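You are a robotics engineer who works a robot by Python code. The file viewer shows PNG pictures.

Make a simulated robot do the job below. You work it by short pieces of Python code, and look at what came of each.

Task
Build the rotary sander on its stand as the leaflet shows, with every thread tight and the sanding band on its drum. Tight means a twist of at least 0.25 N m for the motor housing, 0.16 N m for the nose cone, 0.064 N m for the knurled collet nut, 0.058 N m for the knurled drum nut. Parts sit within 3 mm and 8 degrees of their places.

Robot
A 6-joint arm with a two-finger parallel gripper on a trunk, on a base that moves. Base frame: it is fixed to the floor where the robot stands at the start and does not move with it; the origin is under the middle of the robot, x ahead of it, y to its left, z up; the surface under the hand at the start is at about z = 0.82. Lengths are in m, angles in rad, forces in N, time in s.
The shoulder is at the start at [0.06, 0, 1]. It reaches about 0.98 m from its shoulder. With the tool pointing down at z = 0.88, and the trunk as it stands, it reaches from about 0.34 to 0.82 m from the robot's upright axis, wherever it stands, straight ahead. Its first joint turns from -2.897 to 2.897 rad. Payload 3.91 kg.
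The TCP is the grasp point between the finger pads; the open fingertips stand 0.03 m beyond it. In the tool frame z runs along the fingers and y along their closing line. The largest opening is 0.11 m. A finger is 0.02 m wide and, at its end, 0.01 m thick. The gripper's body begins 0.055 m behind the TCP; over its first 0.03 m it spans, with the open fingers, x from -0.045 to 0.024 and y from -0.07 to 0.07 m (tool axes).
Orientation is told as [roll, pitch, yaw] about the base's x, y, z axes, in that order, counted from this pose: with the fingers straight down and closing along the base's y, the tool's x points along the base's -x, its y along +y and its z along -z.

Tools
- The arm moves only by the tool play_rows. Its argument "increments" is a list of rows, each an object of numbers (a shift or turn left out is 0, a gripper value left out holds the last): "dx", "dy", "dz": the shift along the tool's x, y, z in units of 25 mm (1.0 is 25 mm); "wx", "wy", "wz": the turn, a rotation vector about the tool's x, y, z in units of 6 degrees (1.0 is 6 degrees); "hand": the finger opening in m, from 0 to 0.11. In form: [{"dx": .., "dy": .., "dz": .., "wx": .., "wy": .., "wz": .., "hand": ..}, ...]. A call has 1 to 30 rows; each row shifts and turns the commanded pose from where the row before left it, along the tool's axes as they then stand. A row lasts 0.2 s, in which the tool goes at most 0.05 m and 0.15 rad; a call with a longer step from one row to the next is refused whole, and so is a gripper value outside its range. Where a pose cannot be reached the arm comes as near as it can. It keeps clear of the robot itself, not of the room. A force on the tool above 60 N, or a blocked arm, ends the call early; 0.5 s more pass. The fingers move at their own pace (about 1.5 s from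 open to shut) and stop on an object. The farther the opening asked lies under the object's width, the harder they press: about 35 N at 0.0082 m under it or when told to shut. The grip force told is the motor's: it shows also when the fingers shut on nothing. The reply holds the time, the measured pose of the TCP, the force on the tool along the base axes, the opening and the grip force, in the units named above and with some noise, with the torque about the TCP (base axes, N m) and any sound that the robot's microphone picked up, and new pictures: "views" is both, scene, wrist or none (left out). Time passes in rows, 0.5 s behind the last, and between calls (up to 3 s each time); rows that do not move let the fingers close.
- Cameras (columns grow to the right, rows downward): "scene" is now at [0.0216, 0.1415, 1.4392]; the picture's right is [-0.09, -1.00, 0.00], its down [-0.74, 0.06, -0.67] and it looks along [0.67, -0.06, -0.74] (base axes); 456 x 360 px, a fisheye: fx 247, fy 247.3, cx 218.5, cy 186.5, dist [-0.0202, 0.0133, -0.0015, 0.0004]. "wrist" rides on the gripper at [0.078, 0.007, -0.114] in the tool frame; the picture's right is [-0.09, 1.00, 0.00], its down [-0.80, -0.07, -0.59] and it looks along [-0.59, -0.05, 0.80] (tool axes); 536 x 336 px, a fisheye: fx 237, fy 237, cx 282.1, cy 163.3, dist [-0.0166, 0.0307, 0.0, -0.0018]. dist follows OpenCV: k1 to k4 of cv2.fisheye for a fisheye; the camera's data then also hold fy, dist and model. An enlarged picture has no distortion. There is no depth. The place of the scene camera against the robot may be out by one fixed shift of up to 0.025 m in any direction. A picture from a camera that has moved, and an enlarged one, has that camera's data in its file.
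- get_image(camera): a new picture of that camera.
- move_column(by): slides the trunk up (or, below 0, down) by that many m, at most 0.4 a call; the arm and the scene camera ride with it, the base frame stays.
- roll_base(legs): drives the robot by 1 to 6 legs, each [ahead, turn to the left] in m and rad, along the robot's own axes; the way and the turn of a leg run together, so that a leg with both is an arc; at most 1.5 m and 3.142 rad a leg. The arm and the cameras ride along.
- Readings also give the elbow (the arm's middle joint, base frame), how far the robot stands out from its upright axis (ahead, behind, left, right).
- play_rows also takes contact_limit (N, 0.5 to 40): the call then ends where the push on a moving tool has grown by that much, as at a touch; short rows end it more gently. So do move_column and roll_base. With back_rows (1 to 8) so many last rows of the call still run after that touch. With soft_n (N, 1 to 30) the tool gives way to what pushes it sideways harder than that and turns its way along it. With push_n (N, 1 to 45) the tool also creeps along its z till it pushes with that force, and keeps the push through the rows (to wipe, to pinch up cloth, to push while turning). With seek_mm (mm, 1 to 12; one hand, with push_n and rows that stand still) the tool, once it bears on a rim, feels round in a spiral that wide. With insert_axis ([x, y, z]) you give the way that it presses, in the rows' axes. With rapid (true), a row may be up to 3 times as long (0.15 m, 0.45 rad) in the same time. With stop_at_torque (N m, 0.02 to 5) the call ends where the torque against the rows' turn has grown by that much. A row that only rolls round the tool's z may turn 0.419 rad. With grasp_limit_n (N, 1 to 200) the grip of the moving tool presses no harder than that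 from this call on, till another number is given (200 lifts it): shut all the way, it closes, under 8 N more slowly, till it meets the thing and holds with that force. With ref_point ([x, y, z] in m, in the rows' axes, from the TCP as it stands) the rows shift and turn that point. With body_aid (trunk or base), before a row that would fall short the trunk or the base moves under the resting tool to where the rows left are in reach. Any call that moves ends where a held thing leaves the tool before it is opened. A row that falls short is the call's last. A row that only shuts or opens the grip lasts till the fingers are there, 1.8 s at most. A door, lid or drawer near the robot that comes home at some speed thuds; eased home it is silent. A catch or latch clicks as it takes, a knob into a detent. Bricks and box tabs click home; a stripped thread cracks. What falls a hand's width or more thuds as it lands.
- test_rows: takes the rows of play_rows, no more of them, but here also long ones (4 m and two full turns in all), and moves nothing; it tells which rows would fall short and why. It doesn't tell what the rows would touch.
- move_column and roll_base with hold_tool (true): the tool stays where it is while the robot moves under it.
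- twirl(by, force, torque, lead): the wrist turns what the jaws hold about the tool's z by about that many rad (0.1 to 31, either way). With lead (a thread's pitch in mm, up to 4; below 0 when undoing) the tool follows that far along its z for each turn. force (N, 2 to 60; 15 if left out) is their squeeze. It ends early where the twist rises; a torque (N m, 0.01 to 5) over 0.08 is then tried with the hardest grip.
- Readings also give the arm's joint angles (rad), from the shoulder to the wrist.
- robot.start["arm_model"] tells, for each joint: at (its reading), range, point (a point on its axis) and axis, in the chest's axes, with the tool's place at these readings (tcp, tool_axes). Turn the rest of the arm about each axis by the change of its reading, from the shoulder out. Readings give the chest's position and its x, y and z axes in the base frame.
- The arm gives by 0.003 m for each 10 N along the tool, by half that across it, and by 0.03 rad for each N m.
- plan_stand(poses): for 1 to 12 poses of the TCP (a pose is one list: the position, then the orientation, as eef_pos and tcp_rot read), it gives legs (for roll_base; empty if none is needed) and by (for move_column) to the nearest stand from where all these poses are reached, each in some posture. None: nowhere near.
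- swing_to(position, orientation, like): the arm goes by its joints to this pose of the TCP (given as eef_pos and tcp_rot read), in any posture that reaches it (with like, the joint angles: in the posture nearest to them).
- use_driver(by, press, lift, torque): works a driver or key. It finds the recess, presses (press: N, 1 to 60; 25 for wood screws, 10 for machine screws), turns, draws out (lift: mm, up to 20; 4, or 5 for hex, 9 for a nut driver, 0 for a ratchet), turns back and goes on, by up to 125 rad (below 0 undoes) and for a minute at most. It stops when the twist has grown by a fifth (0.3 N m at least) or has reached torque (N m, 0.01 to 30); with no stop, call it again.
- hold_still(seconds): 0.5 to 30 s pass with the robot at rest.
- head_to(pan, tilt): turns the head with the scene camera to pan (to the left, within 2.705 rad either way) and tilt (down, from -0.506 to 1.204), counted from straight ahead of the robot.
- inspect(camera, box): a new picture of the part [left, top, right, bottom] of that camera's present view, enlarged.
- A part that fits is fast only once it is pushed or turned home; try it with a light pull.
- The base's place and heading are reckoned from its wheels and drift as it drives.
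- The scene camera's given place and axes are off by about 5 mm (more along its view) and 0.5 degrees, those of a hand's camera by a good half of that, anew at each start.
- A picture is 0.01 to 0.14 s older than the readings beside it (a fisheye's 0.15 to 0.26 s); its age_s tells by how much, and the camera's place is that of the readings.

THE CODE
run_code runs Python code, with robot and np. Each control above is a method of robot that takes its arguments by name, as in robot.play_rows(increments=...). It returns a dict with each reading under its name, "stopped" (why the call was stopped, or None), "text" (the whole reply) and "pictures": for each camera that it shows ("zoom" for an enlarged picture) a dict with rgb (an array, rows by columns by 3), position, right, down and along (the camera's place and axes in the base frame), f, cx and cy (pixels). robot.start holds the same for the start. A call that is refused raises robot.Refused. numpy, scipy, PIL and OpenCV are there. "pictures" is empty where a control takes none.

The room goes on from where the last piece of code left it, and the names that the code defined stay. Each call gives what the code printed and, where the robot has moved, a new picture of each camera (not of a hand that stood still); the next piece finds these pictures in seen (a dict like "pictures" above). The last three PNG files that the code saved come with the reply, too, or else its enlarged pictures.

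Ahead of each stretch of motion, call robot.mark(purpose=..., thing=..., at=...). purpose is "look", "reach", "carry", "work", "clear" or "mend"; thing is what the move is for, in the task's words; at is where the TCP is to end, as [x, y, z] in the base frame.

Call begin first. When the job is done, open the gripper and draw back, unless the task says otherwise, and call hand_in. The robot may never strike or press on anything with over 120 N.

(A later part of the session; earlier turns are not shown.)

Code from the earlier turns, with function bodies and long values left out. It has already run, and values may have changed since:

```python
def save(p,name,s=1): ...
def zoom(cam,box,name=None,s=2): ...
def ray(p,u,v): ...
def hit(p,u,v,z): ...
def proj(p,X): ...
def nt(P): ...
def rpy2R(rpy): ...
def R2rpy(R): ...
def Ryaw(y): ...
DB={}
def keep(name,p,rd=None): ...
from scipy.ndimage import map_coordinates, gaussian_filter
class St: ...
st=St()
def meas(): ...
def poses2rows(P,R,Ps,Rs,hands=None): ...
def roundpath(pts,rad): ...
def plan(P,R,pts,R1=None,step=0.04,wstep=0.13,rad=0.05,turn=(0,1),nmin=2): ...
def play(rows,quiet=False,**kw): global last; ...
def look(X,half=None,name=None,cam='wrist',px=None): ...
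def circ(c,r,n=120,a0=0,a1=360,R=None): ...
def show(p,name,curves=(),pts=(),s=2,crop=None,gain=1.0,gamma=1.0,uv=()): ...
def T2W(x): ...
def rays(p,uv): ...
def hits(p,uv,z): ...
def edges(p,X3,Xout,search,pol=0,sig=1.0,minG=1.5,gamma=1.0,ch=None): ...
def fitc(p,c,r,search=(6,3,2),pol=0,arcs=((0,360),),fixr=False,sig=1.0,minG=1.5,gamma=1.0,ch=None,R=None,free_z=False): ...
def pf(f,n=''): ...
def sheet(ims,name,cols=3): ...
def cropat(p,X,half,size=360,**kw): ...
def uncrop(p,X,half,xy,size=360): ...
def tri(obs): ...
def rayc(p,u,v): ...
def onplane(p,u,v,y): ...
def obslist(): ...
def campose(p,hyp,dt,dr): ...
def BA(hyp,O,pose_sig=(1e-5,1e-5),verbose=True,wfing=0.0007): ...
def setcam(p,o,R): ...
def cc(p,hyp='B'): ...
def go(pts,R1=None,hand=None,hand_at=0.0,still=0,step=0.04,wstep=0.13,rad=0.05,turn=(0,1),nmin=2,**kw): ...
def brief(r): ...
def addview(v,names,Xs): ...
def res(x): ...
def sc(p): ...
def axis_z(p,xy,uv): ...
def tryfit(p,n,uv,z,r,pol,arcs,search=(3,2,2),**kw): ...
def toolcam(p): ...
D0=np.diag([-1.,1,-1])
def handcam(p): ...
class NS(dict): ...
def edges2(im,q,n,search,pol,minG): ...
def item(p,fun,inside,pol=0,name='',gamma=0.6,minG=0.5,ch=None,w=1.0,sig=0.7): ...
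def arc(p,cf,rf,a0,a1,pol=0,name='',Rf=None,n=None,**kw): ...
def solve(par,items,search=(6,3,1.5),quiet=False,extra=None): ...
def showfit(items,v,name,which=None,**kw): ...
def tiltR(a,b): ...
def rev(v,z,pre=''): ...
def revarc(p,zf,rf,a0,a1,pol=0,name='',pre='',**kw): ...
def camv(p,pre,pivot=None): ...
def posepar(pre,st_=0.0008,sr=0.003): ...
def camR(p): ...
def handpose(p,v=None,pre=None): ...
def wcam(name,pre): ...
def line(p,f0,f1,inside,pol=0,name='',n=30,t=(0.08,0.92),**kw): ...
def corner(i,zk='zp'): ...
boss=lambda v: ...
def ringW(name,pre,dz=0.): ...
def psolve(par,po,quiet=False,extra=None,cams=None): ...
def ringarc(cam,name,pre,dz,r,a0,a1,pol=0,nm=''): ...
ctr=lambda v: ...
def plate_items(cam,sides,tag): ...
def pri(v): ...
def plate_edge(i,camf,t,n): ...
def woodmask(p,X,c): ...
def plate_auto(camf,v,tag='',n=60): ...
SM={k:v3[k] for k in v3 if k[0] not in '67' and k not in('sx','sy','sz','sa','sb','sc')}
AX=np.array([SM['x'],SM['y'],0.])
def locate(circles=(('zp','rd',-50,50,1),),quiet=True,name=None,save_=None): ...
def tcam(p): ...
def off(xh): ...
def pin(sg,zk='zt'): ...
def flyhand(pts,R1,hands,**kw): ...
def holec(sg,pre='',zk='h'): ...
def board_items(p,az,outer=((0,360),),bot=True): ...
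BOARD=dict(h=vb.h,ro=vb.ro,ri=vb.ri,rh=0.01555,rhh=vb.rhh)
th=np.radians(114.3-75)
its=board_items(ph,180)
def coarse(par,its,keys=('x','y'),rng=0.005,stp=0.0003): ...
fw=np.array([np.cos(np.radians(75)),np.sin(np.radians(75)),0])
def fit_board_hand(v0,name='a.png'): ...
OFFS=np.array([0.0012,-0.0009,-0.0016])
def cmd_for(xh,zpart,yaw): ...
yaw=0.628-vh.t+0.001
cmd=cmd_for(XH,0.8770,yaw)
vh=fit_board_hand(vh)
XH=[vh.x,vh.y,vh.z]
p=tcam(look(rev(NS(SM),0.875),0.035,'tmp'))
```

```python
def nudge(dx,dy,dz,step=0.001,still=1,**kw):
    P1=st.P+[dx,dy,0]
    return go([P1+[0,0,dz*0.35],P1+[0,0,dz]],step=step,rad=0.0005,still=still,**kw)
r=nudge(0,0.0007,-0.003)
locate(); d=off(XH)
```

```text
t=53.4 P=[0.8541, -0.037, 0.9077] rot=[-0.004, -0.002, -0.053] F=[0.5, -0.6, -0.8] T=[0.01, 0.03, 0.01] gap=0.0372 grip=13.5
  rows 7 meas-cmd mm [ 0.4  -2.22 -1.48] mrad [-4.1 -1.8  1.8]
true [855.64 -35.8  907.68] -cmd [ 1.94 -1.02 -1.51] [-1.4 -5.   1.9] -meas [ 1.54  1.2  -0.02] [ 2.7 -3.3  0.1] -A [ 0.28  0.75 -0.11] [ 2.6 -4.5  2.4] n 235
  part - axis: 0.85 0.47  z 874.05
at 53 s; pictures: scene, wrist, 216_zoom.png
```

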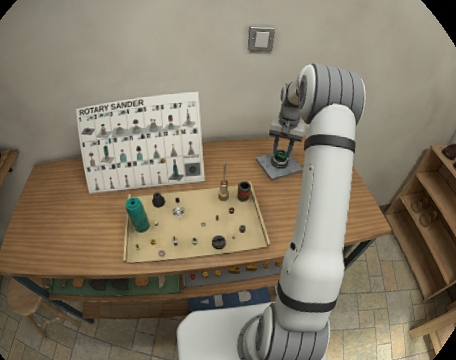

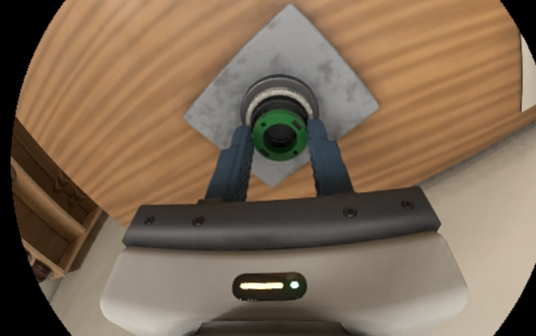

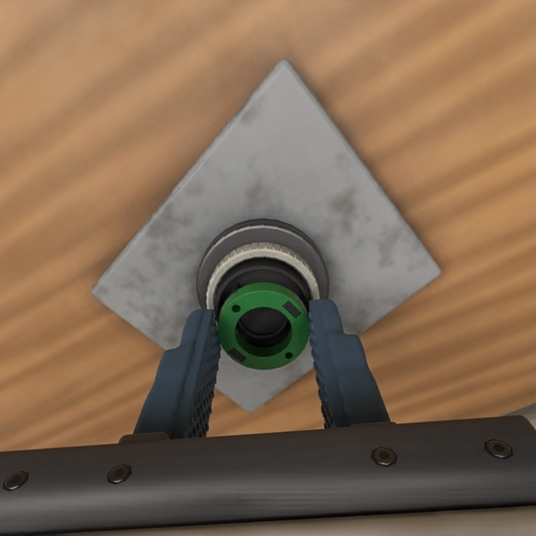

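```python
P1=st.P+[-0.0003,-0.0005,0]
r=go([P1+[0,0,-0.0003],P1+[0,0,-0.0145]],step=0.0012,rad=0.0005,contact_limit=4,still=2)
vh2=fit_board_hand(vh); locate(); d=off([vh2.x,vh2.y,vh2.z])
```

```text
t=55.6 P=[0.8542, -0.0357, 0.9022] rot=[-0.004, -0.002, -0.053] F=[-0.2, -0.4, -0.2] T=[-0.01, 0.01, -0.01] gap=0.0372 grip=13.7 STOP:stopped in row 9: the force on the tool changed by as much as was asked; the commanded pose now lies on the row's line, as far along as the tool got
  rows 18 meas-cmd mm [ 0.8  -0.42  0.  ] mrad [-4.1 -1.8  1.8]
x=0.90(0.05)  y=-0.01(0.01)  z=-33.69(0.08)  t=680.48(2.14)  a=2.13(1.55)  b=4.83(1.55)
   top_o 46/54 m0.20 s0.56; top_o 54/54 m0.25 s0.20; top_i 137/140 m-0.28 s0.38; bot_o 38/38 m-0.05 s0.33; bot_i 32/38 m-0.18 s0.54; hole 28/30 m0.58 s0.31; hole 21/30 m0.72 s0.23
true [854.93 -35.75 901.68] -cmd [ 1.52 -0.47 -0.51] [-1.9 -4.8  1.8] -meas [ 0.73 -0.05 -0.52] [ 2.2 -3.   0. ] -A [ 0.84  0.42 -0.53] [ 3.4 -4.1  1.7] n 237
  part - axis: 0.17 0.51  z 867.99
at 56 s; pictures: scene, wrist, a.png
```

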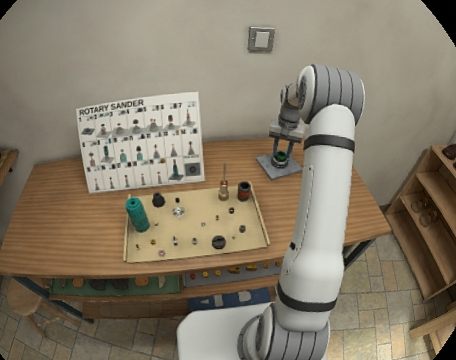

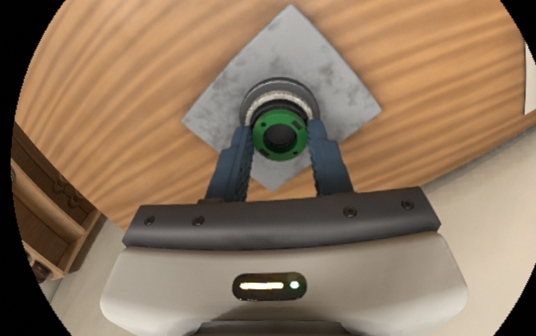

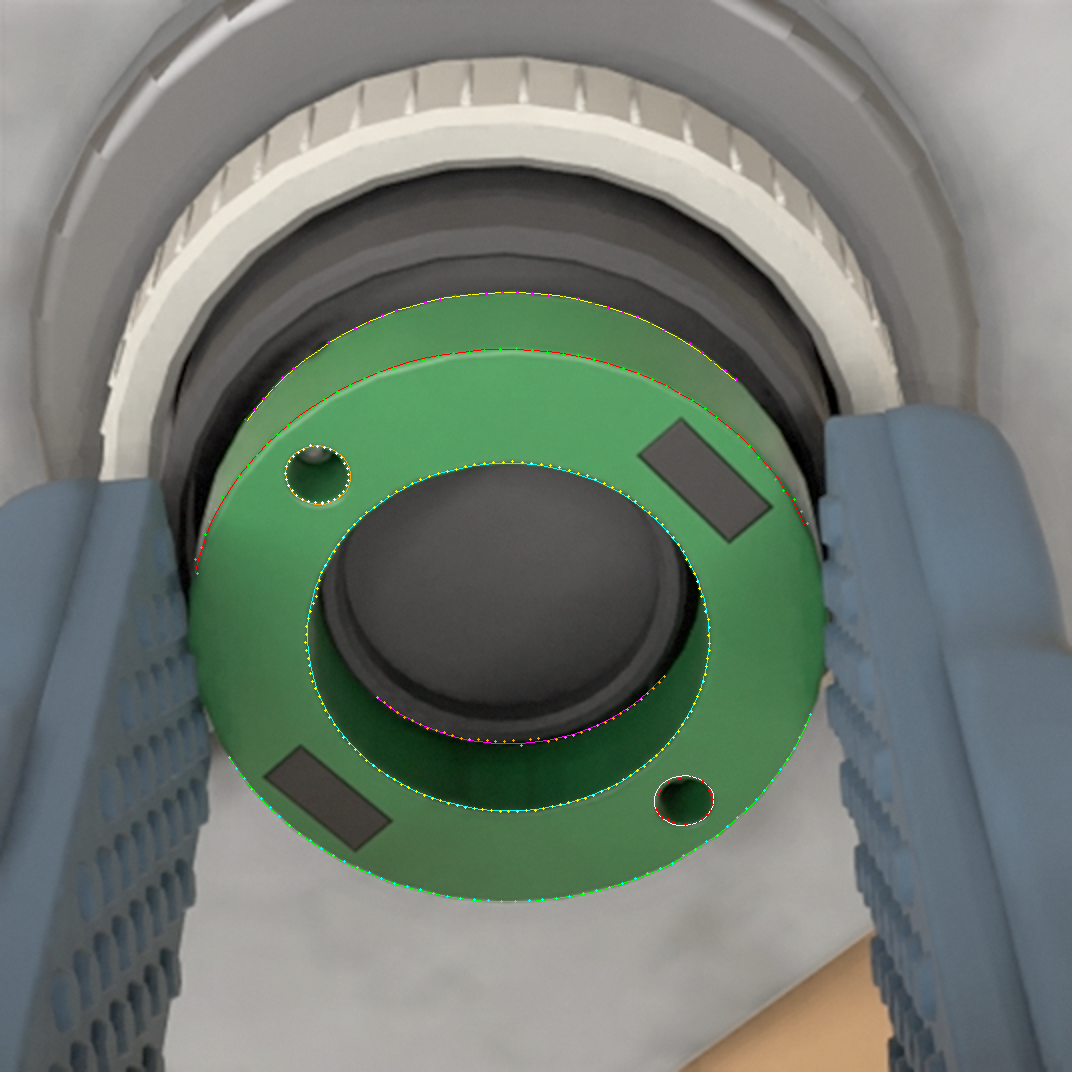

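```python
k=1.005
for n in ('rbi','rbo','rci','rco','rs','rd','pa','pb','rr','ph','rp'): SM[n]*=k
for n in ('zc','zs','zd','zp','zt','zf','zbf'): SM[n]=SM['zb']+(SM[n]-SM['zb'])*k
BOARD={a:b*1.0015 for a,b in BOARD.items()}
OFFS=np.array([0.0008,-0.0009,-0.0008])
P1=st.P+[0.0001,-0.0006,0]
r=go([P1+[0,0,0.0002],P1+[0,0,-0.009]],step=0.001,rad=0.0003,contact_limit=4,still=2)
vh2=fit_board_hand(vh); locate(); d=off([vh2.x,vh2.y,vh2.z])
```

```text
t=58.8 P=[0.8551, -0.0359, 0.8955] rot=[-0.004, -0.002, -0.053] F=[-0.4, -0.2, 0.9] T=[0.0, 0.02, -0.03] gap=0.0372 grip=13.6 meanF=[-0.16, 0.27, 0.7]
  rows 15 meas-cmd mm [ 1.6  -0.02  2.3 ] mrad [-4.1 -1.8  1.8]
x=0.49(0.06)  y=-0.05(0.02)  z=-33.08(0.09)  t=677.91(1.55)  a=-2.65(1.95)  b=13.38(1.76)
   top_o 45/54 m0.39 s0.46; top_o 44/54 m0.48 s0.61; top_i 138/140 m-0.18 s0.31; bot_o 6/38 m0.40 s0.82; bot_i 16/38 m-0.10 s0.81; hole 22/30 m0.09 s0.36; hole 21/30 m0.26 s0.67
true [854.67 -35.98 895.09] -cmd [ 1.17 -0.1   1.89] [-1.2 -5.9  1.9] -meas [-0.43 -0.08 -0.41] [ 2.9 -4.1  0.2] -A [0.03 1.14 0.45] [ 2.  -4.6  2. ] n 236
  part - axis: -0.45 0.28  z 862.01
at 59 s; pictures: scene, wrist, a.png
```

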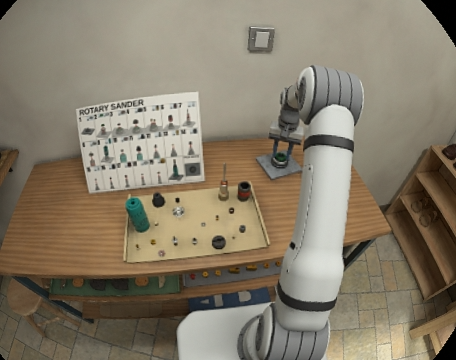

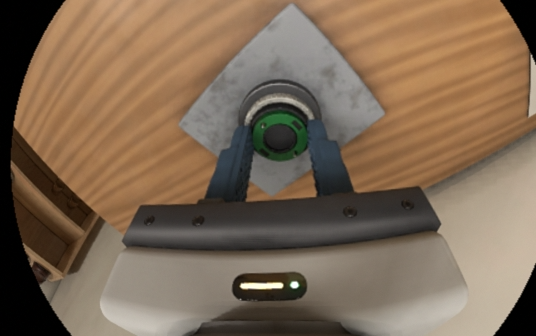

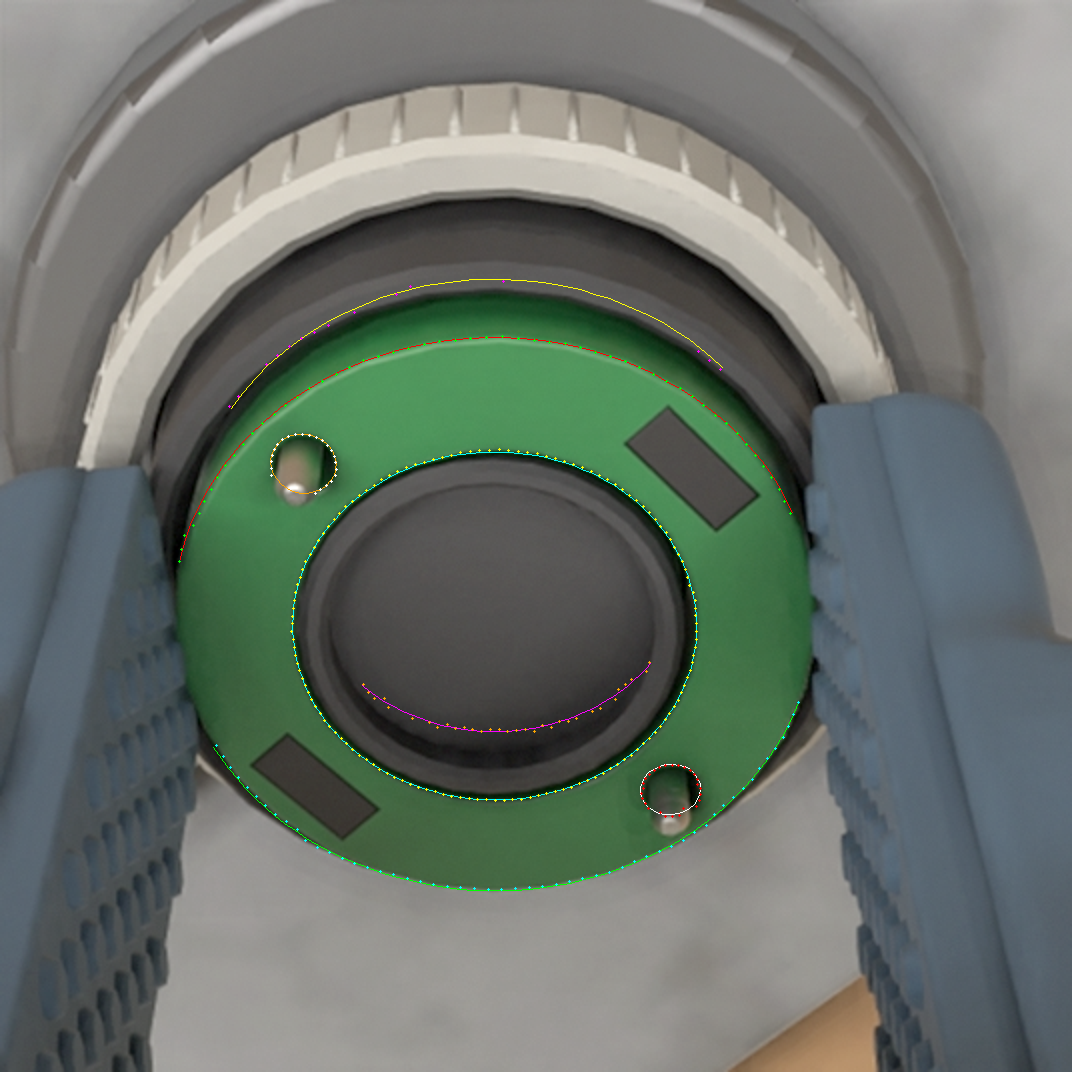

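```python
st.P[2]+=0.002
RED=[1,-0.5,-0.5]
p=cc(DB['w20bearing1']); c=hit(p,216,319,0.834)
its=[revarc(p,'h','r1',0,360,1,'red_i',ch=RED,gamma=1),revarc(p,'h','r2',0,360,-1,'red_o',ch=RED,gamma=1),revarc(p,'h','ro',0,360,-1,'top_o',ch=[0,0,1],gamma=1),revarc(p,'h','ri',0,360,1,'top_i',ch=[0,0,1],gamma=1),revarc(p,0,'rb',-100,0,1,'bot')]
vv=solve(dict(x=(c[0],.003),y=(c[1],.003),z=0.828,h=0.006,r1=(0.0055,.002),r2=(0.0072,.002),ro=(0.0092,.002),ri=(0.0035,.002),rb=(0.0095,.002)),its,(4,2,1.5)); im1=showfit(its,vv,None,crop=(140,240,300,400),s=3); B1=vv
p=cc(DB['w1a']); ims=[im1]
for (u,v_),arcs in (((374,218),(0,360)),((816,840),(40,170))):
    c=hit(p,u/2,v_/2,0.834)
    its=[revarc(p,'h','r2',*arcs,-1,'red_o',ch=RED,gamma=1),revarc(p,'h','r1',*arcs,1,'red_i',ch=RED,gamma=1),revarc(p,'h','ro',*arcs,-1,'top_o',ch=[0,0,1],gamma=1)]
    vv=solve(dict(x=(c[0],.003),y=(c[1],.003),z=0.828,h=0.006,r1=(0.0055,.002),r2=(0.0072,.002),ro=(0.0092,.002)),its,(3,2,1.5)); ims.append(showfit(its,vv,None,crop=(u/2-30,v_/2-30,u/2+30,v_/2+30),s=8))
B2=vv
sheet(ims,'a.png')
show(keep('L4',zoom('scene',[105,100,150,175])),'b.png')
```

```text
x=412.40(0.01)  y=247.51(0.01)  r1=5.41(0.01)  r2=7.18(0.01)  ro=8.88(0.01)  ri=3.71(0.01)  rb=9.38(0.02)
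   red_i 140/140 m-0.00 s0.06; red_o 140/140 m0.02 s0.09; top_o 140/140 m-0.01 s0.11; top_i 140/140 m-0.01 s0.06; bot 38/38 m0.00 s0.11
x=410.16(0.02)  y=251.22(0.02)  r1=5.46(0.02)  r2=7.25(0.02)  ro=9.04(0.02)
   red_o 140/140 m-0.00 s0.08; red_i 140/140 m0.01 s0.07; top_o 140/140 m0.01 s0.11
x=537.10(0.06)  y=394.39(0.14)  r1=5.23(0.12)  r2=7.35(0.12)  ro=8.96(0.12)
   red_o 50/50 m0.01 s0.06; red_i 50/50 m0.00 s0.08; top_o 47/50 m0.01 s0.10
at 59 s; pictures: a.png, b.png
```

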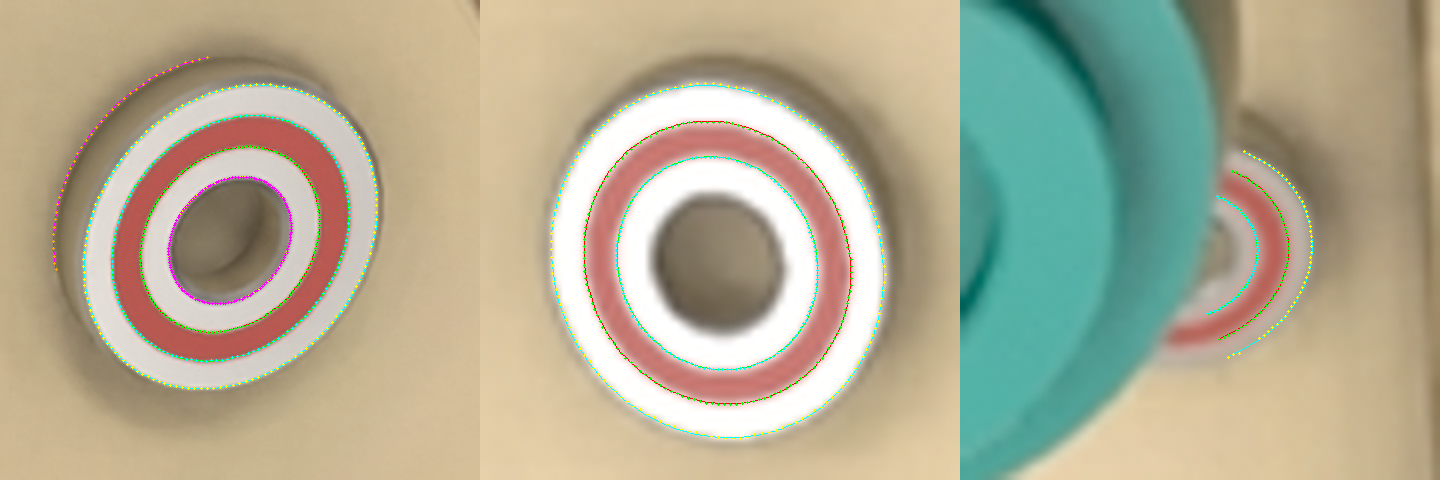

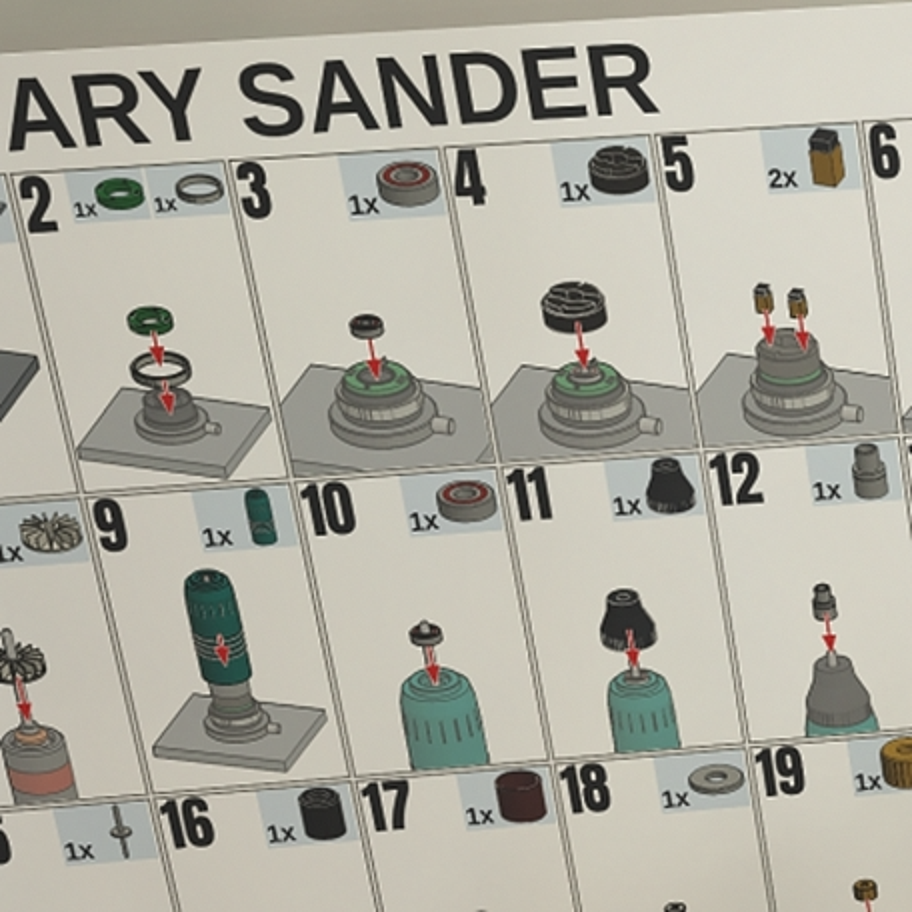

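```python
BEAR=dict(h=0.006,r1=0.00543,r2=0.0072,ro=0.0089,ri=0.00372,rb=0.00942)
def bear_items(p,az=180,gripped=False):
    its=[revarc(p,'h','r1',0,360,1,'red_i',ch=RED,gamma=1),revarc(p,'h','r2',0,360,-1,'red_o',ch=RED,gamma=1),revarc(p,'h','ri',0,360,1,'top_i',ch=[0,0,1],gamma=1)]
    its+=[revarc(p,'h','ro',a,b,-1,'top_o',ch=[0,0,1],gamma=1) for a,b in (((120,240),(-60,60)) if gripped else ((0,360),))]
    return its
def expectH(X):  # world point in the hand frame, by the readings
    Pm,Rm=meas(); return (Rm@D0).T@(np.array(X)-Pm)
def goH(dh,**kw):
    return go([st.P+(st.R@D0)@np.array(dh)],**kw)
robot.mark(purpose='clear',thing='the green board',at=[0.855,-0.036,0.95])
r=play([{'hand':0.046}])
b1=np.array([0.4118,0.2485,0.828])
robot.mark(purpose='reach',thing='the first bearing',at=[b1[0],b1[1],0.86])
r=flyhand([[st.P[0],st.P[1],1.025],[b1[0]-0.001,b1[1]+0.001,1.025],[b1[0]-0.001,b1[1]+0.001,0.879]],Ryaw(0.5),[(0.25,0.034)],rad=0.09,turn=(0.15,0.8),still=1)
e=expectH(b1); ph=handcam(look(b1+[0,0,0.005],0.02,'h_b1')); its=bear_items(ph)
vh=solve(coarse(dict(BEAR,x=(e[0],.003),y=(e[1],.003),z=(e[2],.003)),its),its,(4,2,1.5)); showfit(its,vh,'a.png'); print(e*1000)
show(keep('s21',zoom('scene',[255,130,315,190])),'b.png',gamma=0.6)
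```

```text
t=59.6 P=[0.8553, -0.0358, 0.8951] rot=[-0.004, -0.002, -0.053] F=[-0.3, 0.6, 0.2] T=[0.01, -0.02, 0.0] gap=0.0465 grip=0.1 meanF=[0.22, 0.12, 0.22]
t=64.4 P=[0.4116, 0.2492, 0.8791] rot=[-0.002, -0.002, 0.497] F=[-0.3, 0.8, 0.1] T=[0.01, 0.03, -0.03] gap=0.0347 grip=0.0
  rows 23 meas-cmd [ 0.8 -0.3  0.1]
x=-0.57(0.06)  y=1.87(0.01)  z=-51.27(0.11)
   red_i 140/140 m0.19 s0.09; red_o 140/140 m-0.12 s0.18; top_i 76/140 m-0.02 s0.47; top_o 44/140 m-0.32 s0.59
[ -0.2601  -0.6085 -51.1009]
at 64 s; pictures: scene, wrist, a.png, b.png
```

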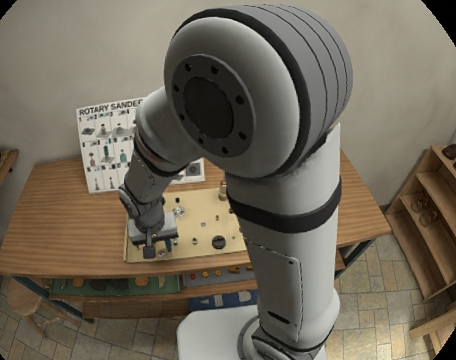

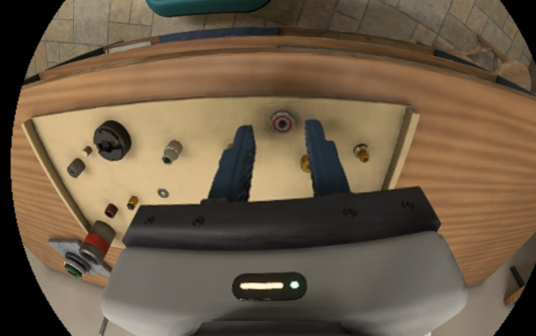

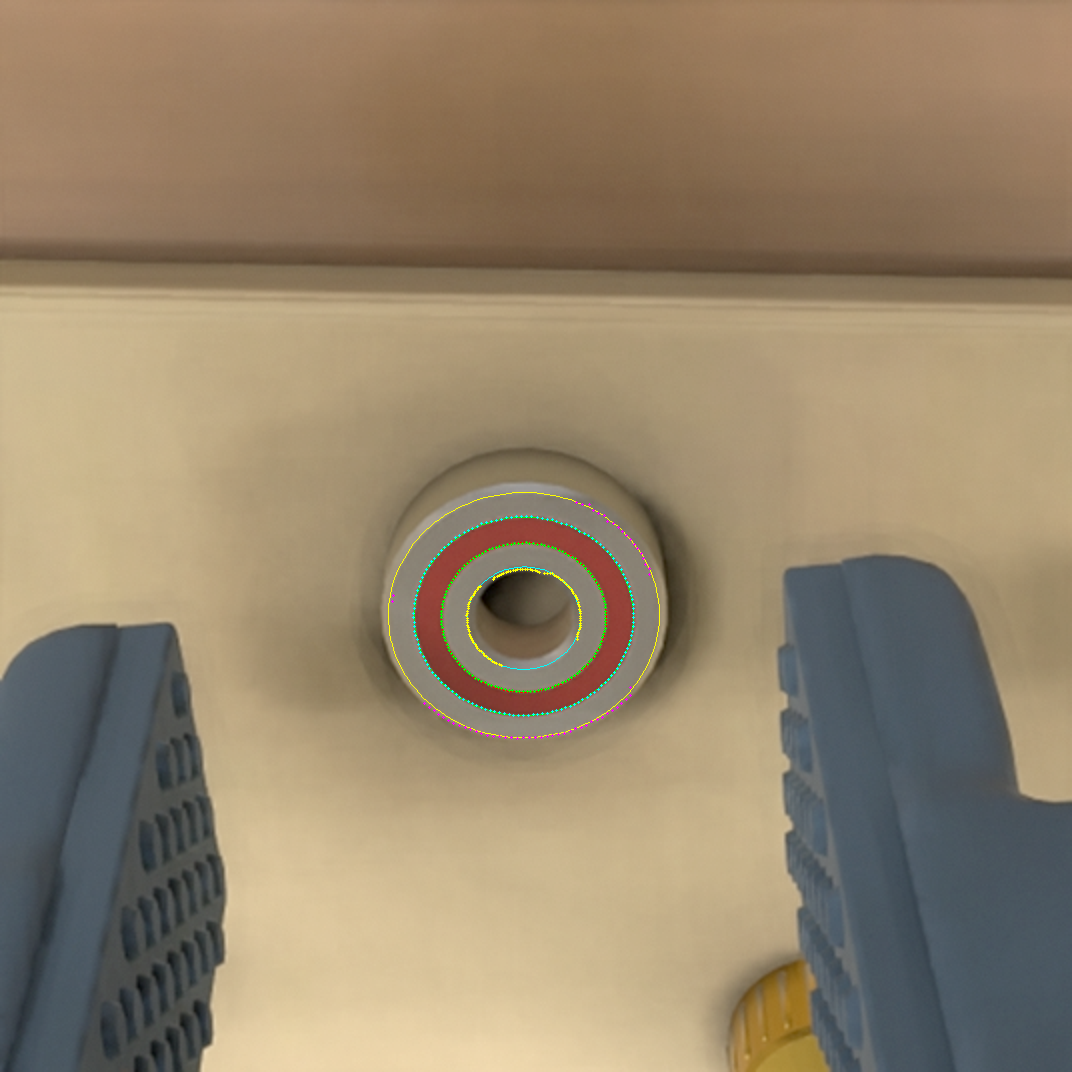

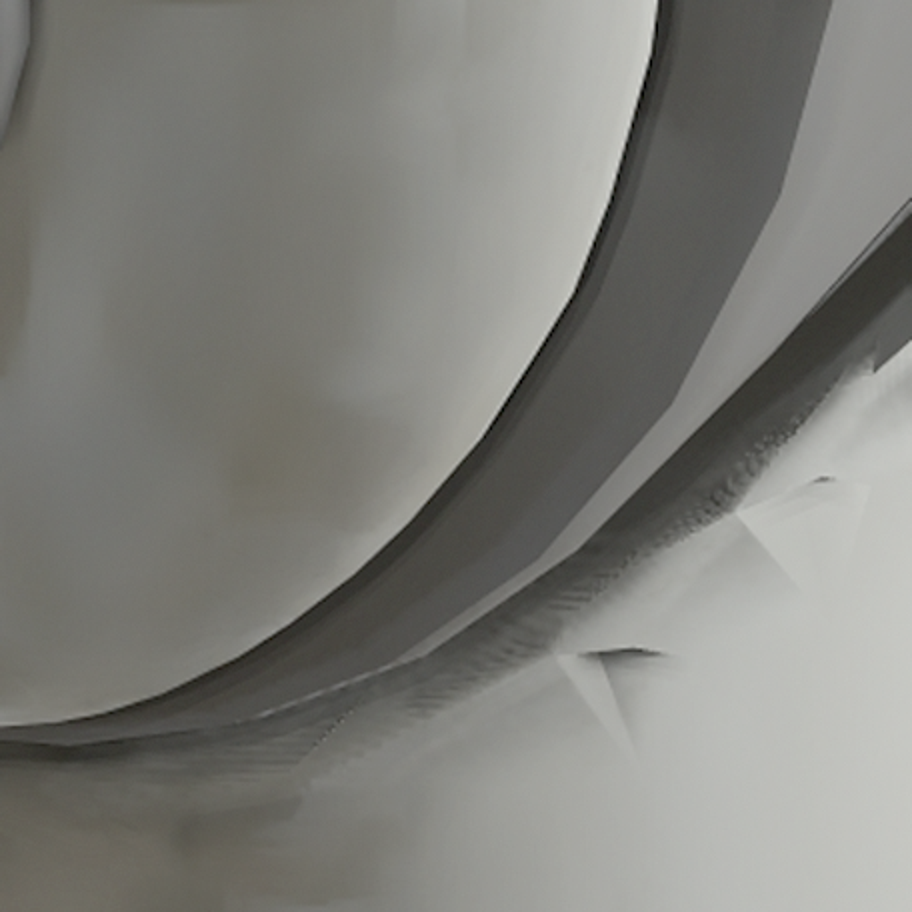

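```python
def descendH(dh,**kw):
    D=(st.R@D0)@np.array(dh); kw.setdefault('step',0.008)
    return go([st.P+[D[0],D[1],D[2]*0.5],st.P+D],rad=0.004,**kw)
r=descendH([vh.x,vh.y,vh.z+0.0318],hand=0.028,hand_at=0.6)
r=play([{'hand':0.010},{'dx':0.}],grasp_limit_n=12)
def fit_bear_hand(x,y,z,name='a.png',rng=0.003,tilt=False):
    ph=handcam(look(T2W([0,0,0.028]),0.02,'h_b')); its=bear_items(ph,gripped=True)[:2]
    par=dict(BEAR,x=(x,.003),y=(y,.003),z=(z,.003))
    if tilt: par.update(a=(0.,0.05),b=(0.,0.05))
    v=solve(coarse(par,its,rng=rng),its,(4,2,1.5)); showfit(its,v,name); return v
vh=fit_bear_hand(0,0,-0.032)
```

```text
t=66.0 P=[0.4085, 0.2492, 0.8586] rot=[-0.004, -0.001, 0.497] F=[-0.1, -0.1, 0.1] T=[0.0, 0.0, 0.03] gap=0.0328 grip=0.0
  rows 4 meas-cmd mm [-0.9  -1.67 -0.93] mrad [-3.  -2.8 -3. ]
t=67.4 P=[0.4085, 0.2492, 0.8587] rot=[-0.003, 0.002, 0.497] F=[0.3, -0.7, 0.0] T=[-0.01, 0.01, 0.03] gap=0.0185 grip=9.6 meanF=[0.29, -0.05, 0.62]
x=1.33(0.06)  y=0.05(0.01)  z=-29.65(0.09)
   red_i 140/140 m-0.01 s0.16; red_o 140/140 m0.01 s0.18
at 67 s; pictures: scene, wrist, a.png
```

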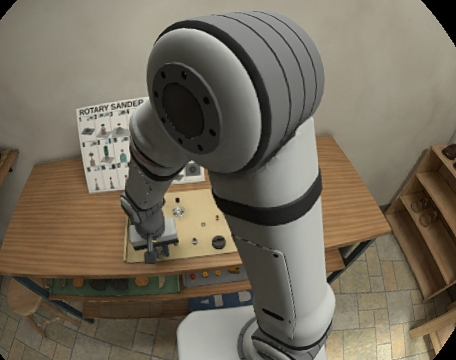

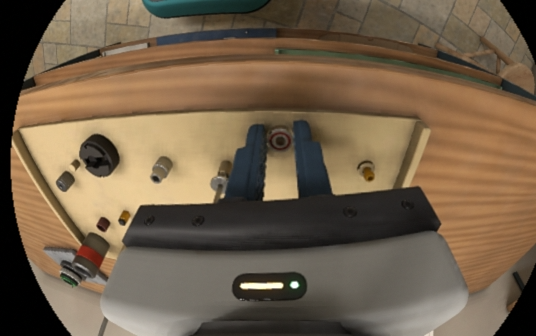

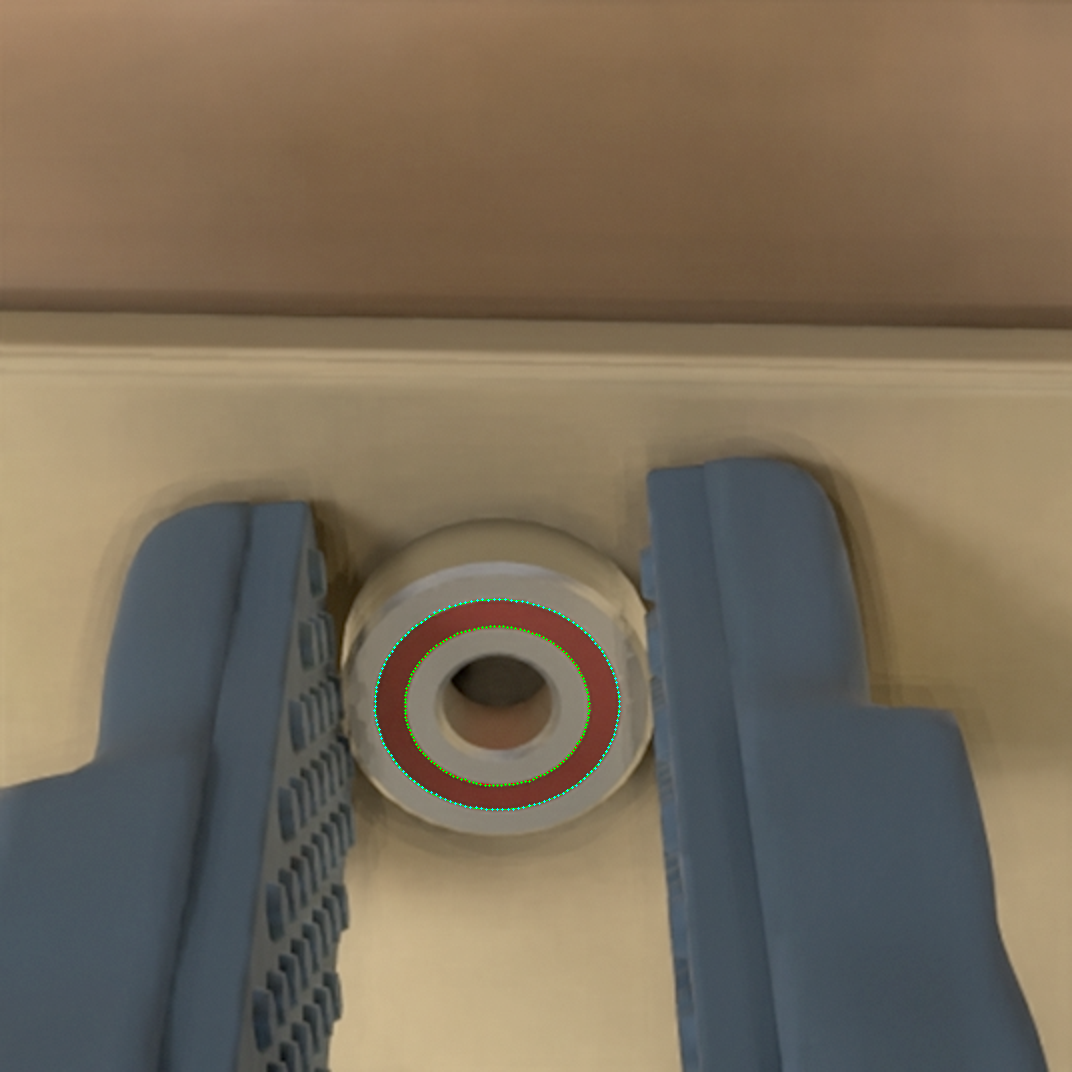

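```python
ph=handcam(DB['h_b']); 
for ph,v0 in ((handcam(DB['h_b']),(0.002,0,-0.031)),(handcam(DB['h_b1']),(0.0002,0.0019,-0.0529))):
    its=bear_items(ph)[:2]+[revarc(ph,0.0005,'rb',115,245,0,'bot',gamma=1),revarc(ph,lambda v:v.h-0.0005,'rb',-75,75,0,'topsil',gamma=1),revarc(ph,lambda v:v.h-0.0005,'rb',130,230,1,'topch',gamma=1,ch=[0,0,-1])]
    v=solve(dict(x=(v0[0],.003),y=(v0[1],.003),z=(v0[2],.003),h=(0.006,0.0003),r1=(0.00548,.0003),r2=(0.00727,.0003),rb=0.00947),its,(3,2,1.5))
    im=showfit(its,v,None,crop=(140,200,370,440),s=3.5); ims=[im] if v0[2]>-0.04 else ims+[im]
sheet(ims,'a.png',2)
```

```text
x=2.13(0.07)  y=-0.03(0.01)  z=-31.57(0.14)  h=6.58(0.04)  r1=5.48(0.01)  r2=7.27(0.01)
   red_i 140/140 m0.01 s0.18; red_o 140/140 m0.00 s0.16; bot 44/50 m0.02 s0.34; topsil 58/58 m0.05 s0.17; topch 36/38 m-0.05 s0.14
x=0.27(0.08)  y=1.80(0.01)  z=-53.59(0.19)  h=6.60(0.05)  r1=5.46(0.01)  r2=7.29(0.01)
   red_i 140/140 m-0.00 s0.11; red_o 140/140 m0.01 s0.13; bot 47/50 m-0.03 s0.31; topsil 57/58 m0.10 s0.34; topch 38/38 m-0.04 s0.22
at 67 s; pictures: a.png
```

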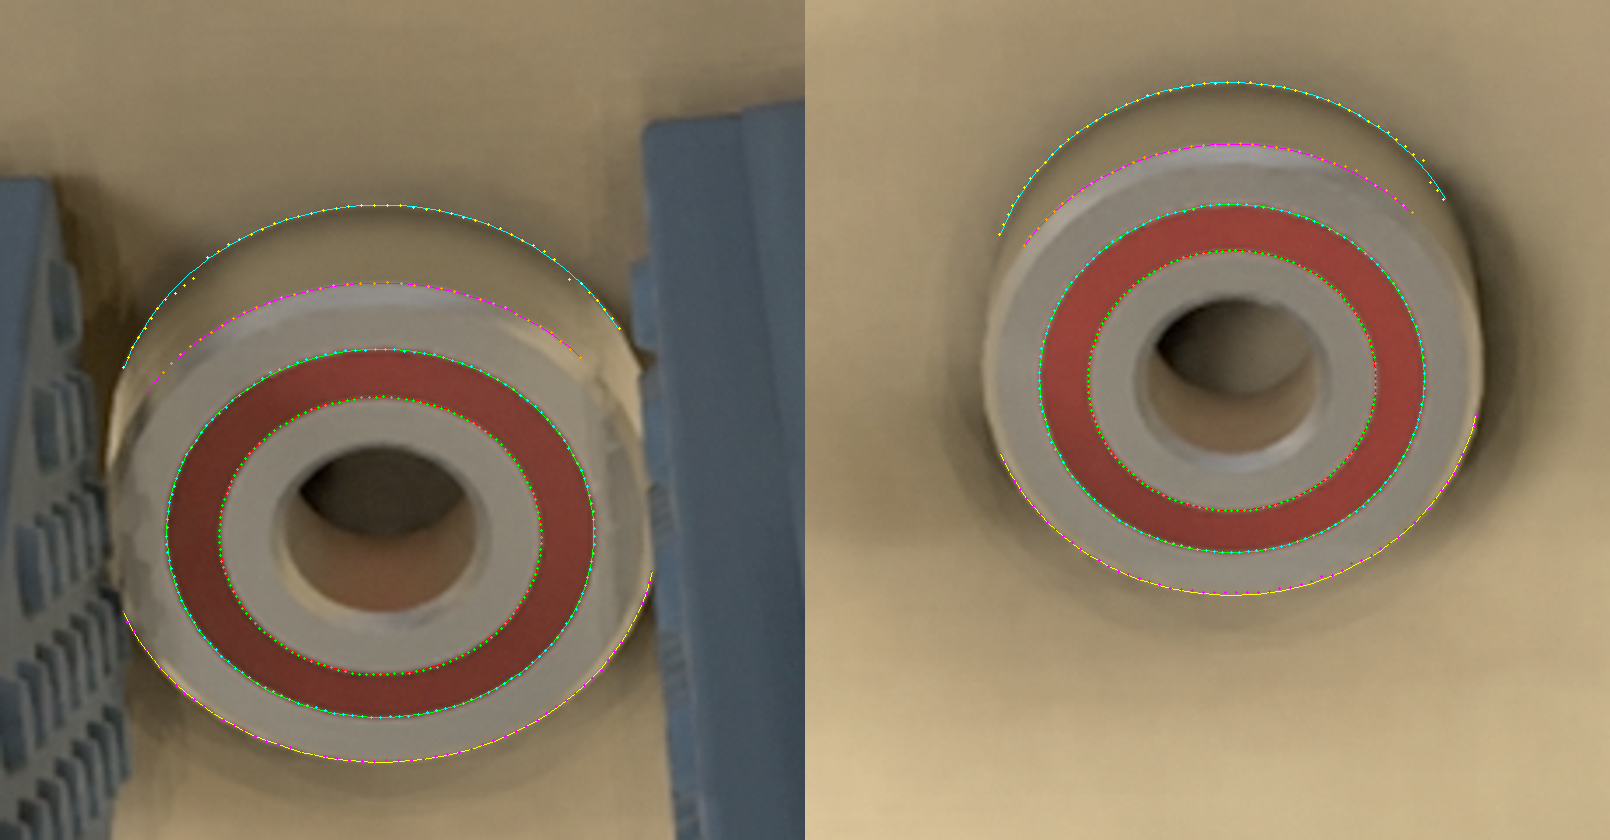

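```python
BEAR.update(h=0.0064,r1=0.00547,r2=0.00727,rb=0.00947)
XH=[0.0021,0,-0.0313]; yaw=0.55; cmd=cmd_for(XH,0.8732,yaw)
robot.mark(purpose='carry',thing='the first bearing',at=list(cmd_for(XH,0.8668,yaw)))
r=go([[st.P[0],st.P[1],1.028],[cmd[0],cmd[1],1.028],cmd],Ryaw(yaw),rad=0.09,turn=(0.22,0.8),still=2)
vh=fit_bear_hand(*XH); XH=[vh.x,vh.y,vh.z]
locate(); d=off(XH)
p=tcam(look(rev(NS(SM),0.872),0.03,'tmp')); show(p,'a.png',[circ(rev(NS(SM),SM['zb']),SM['rbi'])],gamma=0.7)
show(keep('s22',zoom('scene',[255,130,315,190])),'b.png',gamma=0.6,crop=(90,130,290,330),s=5)
```

```text
t=72.5 P=[0.8548, -0.036, 0.9044] rot=[0.0, 0.001, 0.551] F=[-0.4, 0.0, -0.2] T=[-0.02, -0.02, 0.0] gap=0.0185 grip=9.6 meanF=[0.24, 0.28, -0.29]
  rows 24 meas-cmd mm [ 1.58  0.58 -0.9 ] mrad [-0.5  0.9  1. ]
x=2.10(0.06)  y=0.01(0.01)  z=-31.13(0.10)
   red_i 140/140 m0.03 s0.17; red_o 140/140 m-0.02 s0.20
true [854.64 -35.96 904.72] -cmd [ 1.42  0.61 -0.58] [3.7 1.2 2.8] -meas [-0.16  0.04  0.32] [4.2 0.4 1.7] -A [-1.2   0.98  2.24] [ 7.3 -1.6  3.2] n 241
  part - axis: 0.57 1.64  z 873.59
at 73 s; pictures: scene, wrist, a.png, b.png
```

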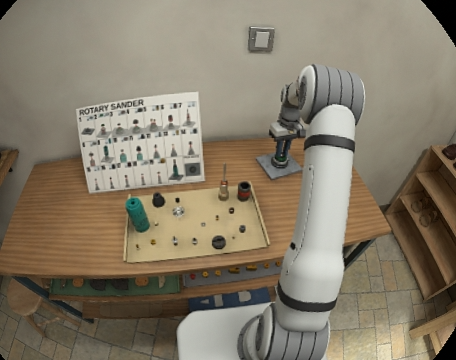

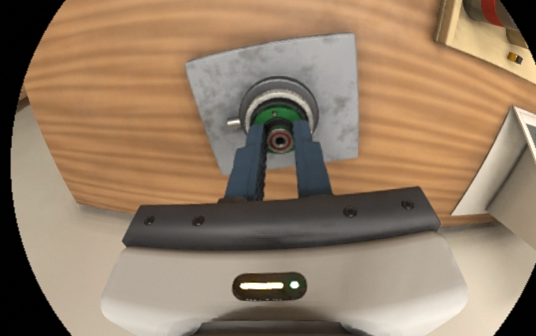

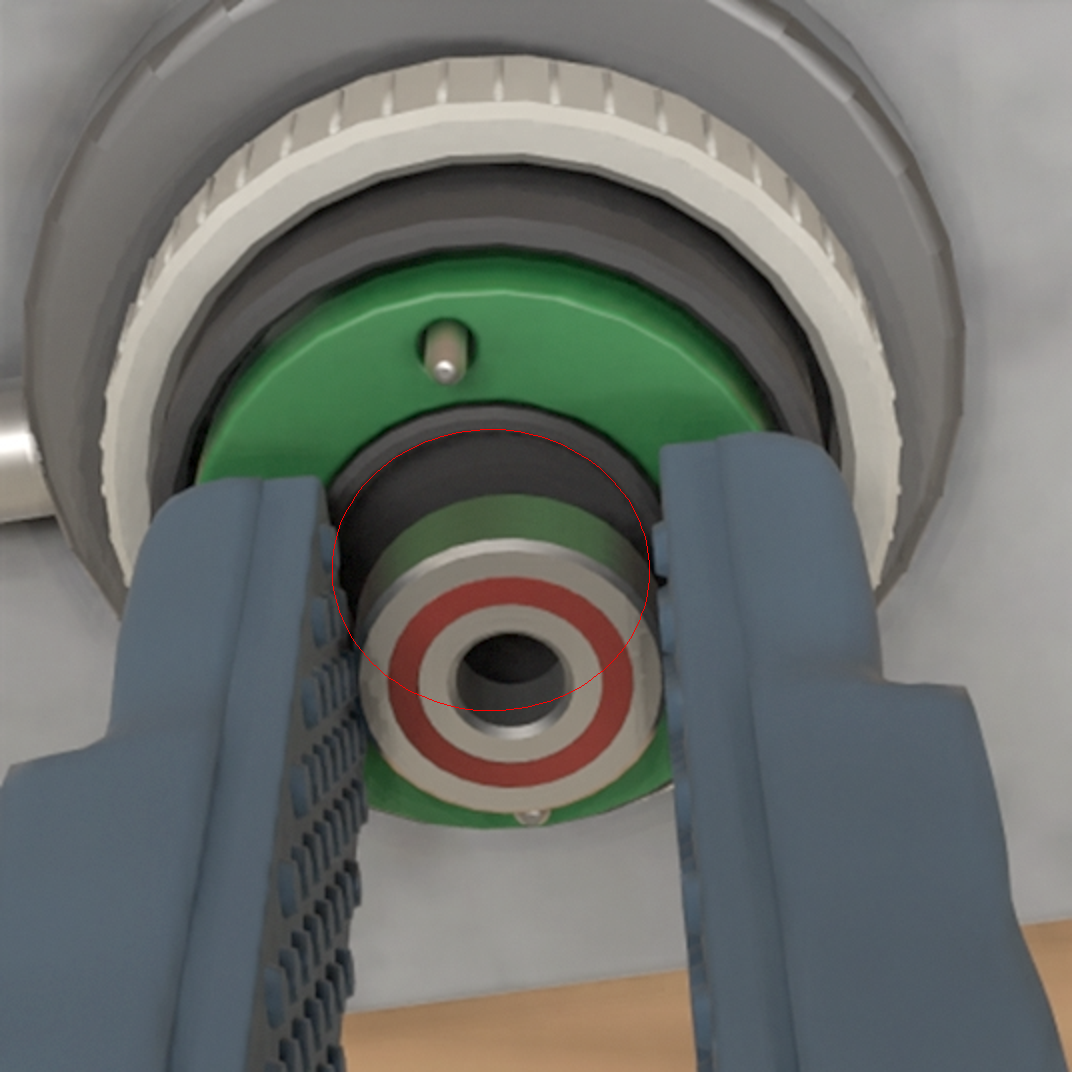

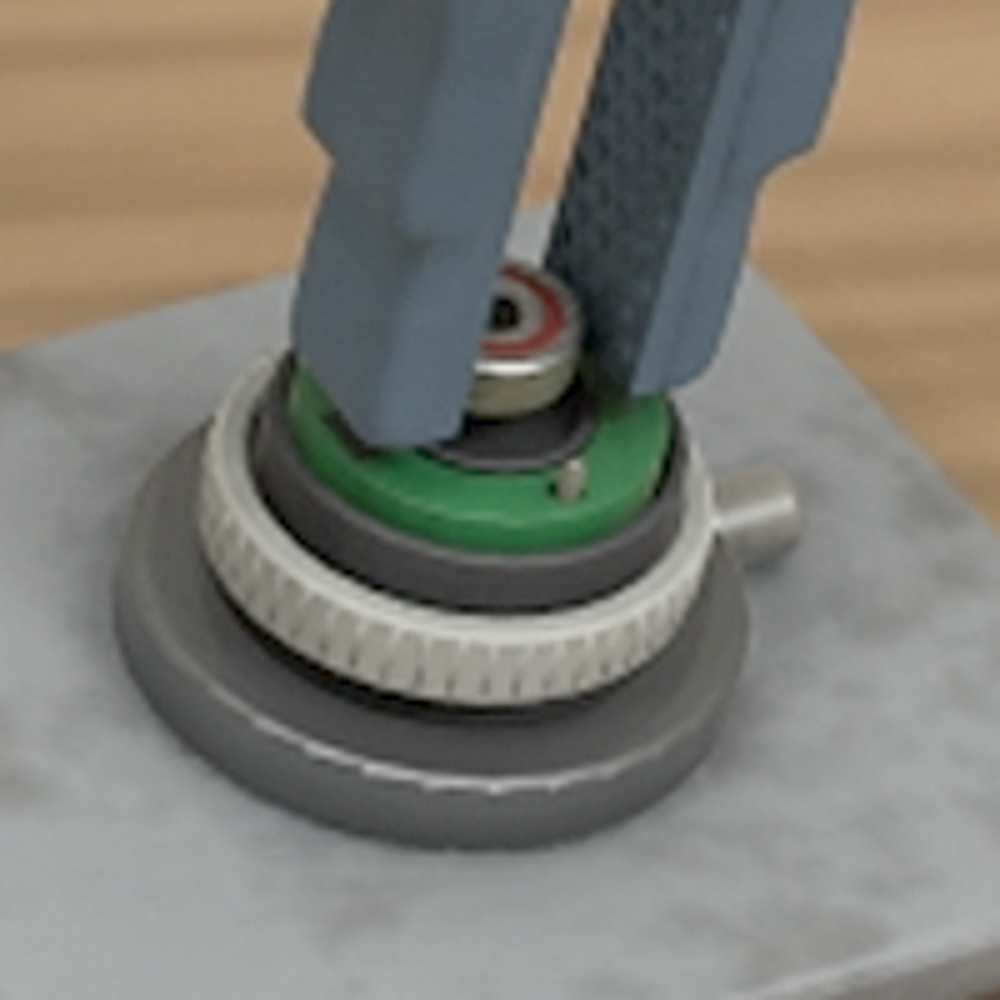

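```python
r=nudge(-0.0004,-0.0012,-0.0035)
locate(); d=off(XH)
```

```text
t=74.2 P=[0.8545, -0.0394, 0.9015] rot=[0.0, 0.001, 0.551] F=[1.2, 0.2, -0.6] T=[0.01, 0.02, 0.02] gap=0.0185 grip=9.4
  rows 8 meas-cmd mm [ 1.68 -1.62 -0.3 ] mrad [-0.5  0.9  1. ]
true [853.88 -37.61 901.05] -cmd [ 1.06  0.17 -0.75] [3.5 1.6 2.6] -meas [-0.62  1.79 -0.45] [4.  0.8 1.6] -A [-0.53  1.06 -0.76] [ 6.  -2.7  3.8] n 239
  part - axis: -0.20 -0.01  z 869.92
at 74 s; pictures: scene, wrist, 253_zoom.png
```

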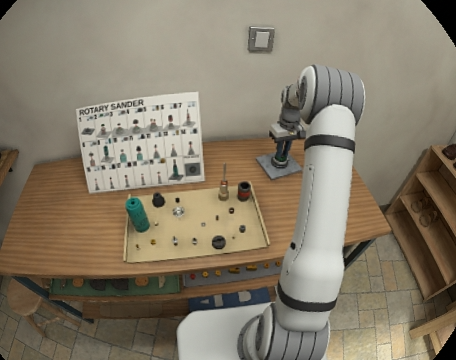

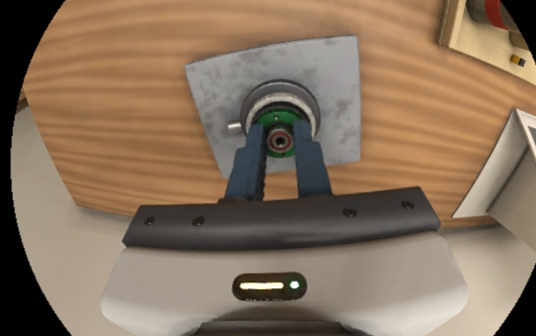

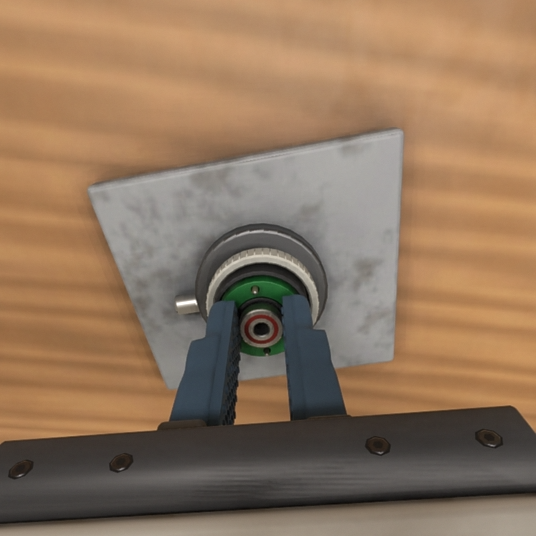

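```python
r=go([st.P+[0.0001,0,-0.0028]],step=0.001,still=3)
vh=fit_bear_hand(*XH); locate(); d=off([vh.x,vh.y,vh.z])
```

```text
t=75.9 P=[0.8537, -0.0388, 0.8997] rot=[0.0, 0.001, 0.551] F=[-0.4, -1.0, 0.3] T=[0.0, 0.03, 0.0] gap=0.0185 grip=9.6 meanF=[-0.15, -0.11, 0.37]
  rows 8 meas-cmd mm [ 0.78 -1.02  0.7 ] mrad [-0.5  0.9  1. ]
x=2.07(0.06)  y=0.01(0.01)  z=-31.07(0.10)
   red_i 140/140 m-0.00 s0.18; red_o 140/140 m-0.01 s0.20
true [853.79 -37.46 899.06] -cmd [0.87 0.31 0.06] [3.4 1.  2.6] -meas [ 0.09  1.34 -0.64] [3.9 0.1 1.6] -A [-0.75  1.8   1.43] [ 6.5 -2.7  2.7] n 241
  part - axis: -0.30 0.12  z 867.99
at 76 s; pictures: scene, wrist, a.png
```

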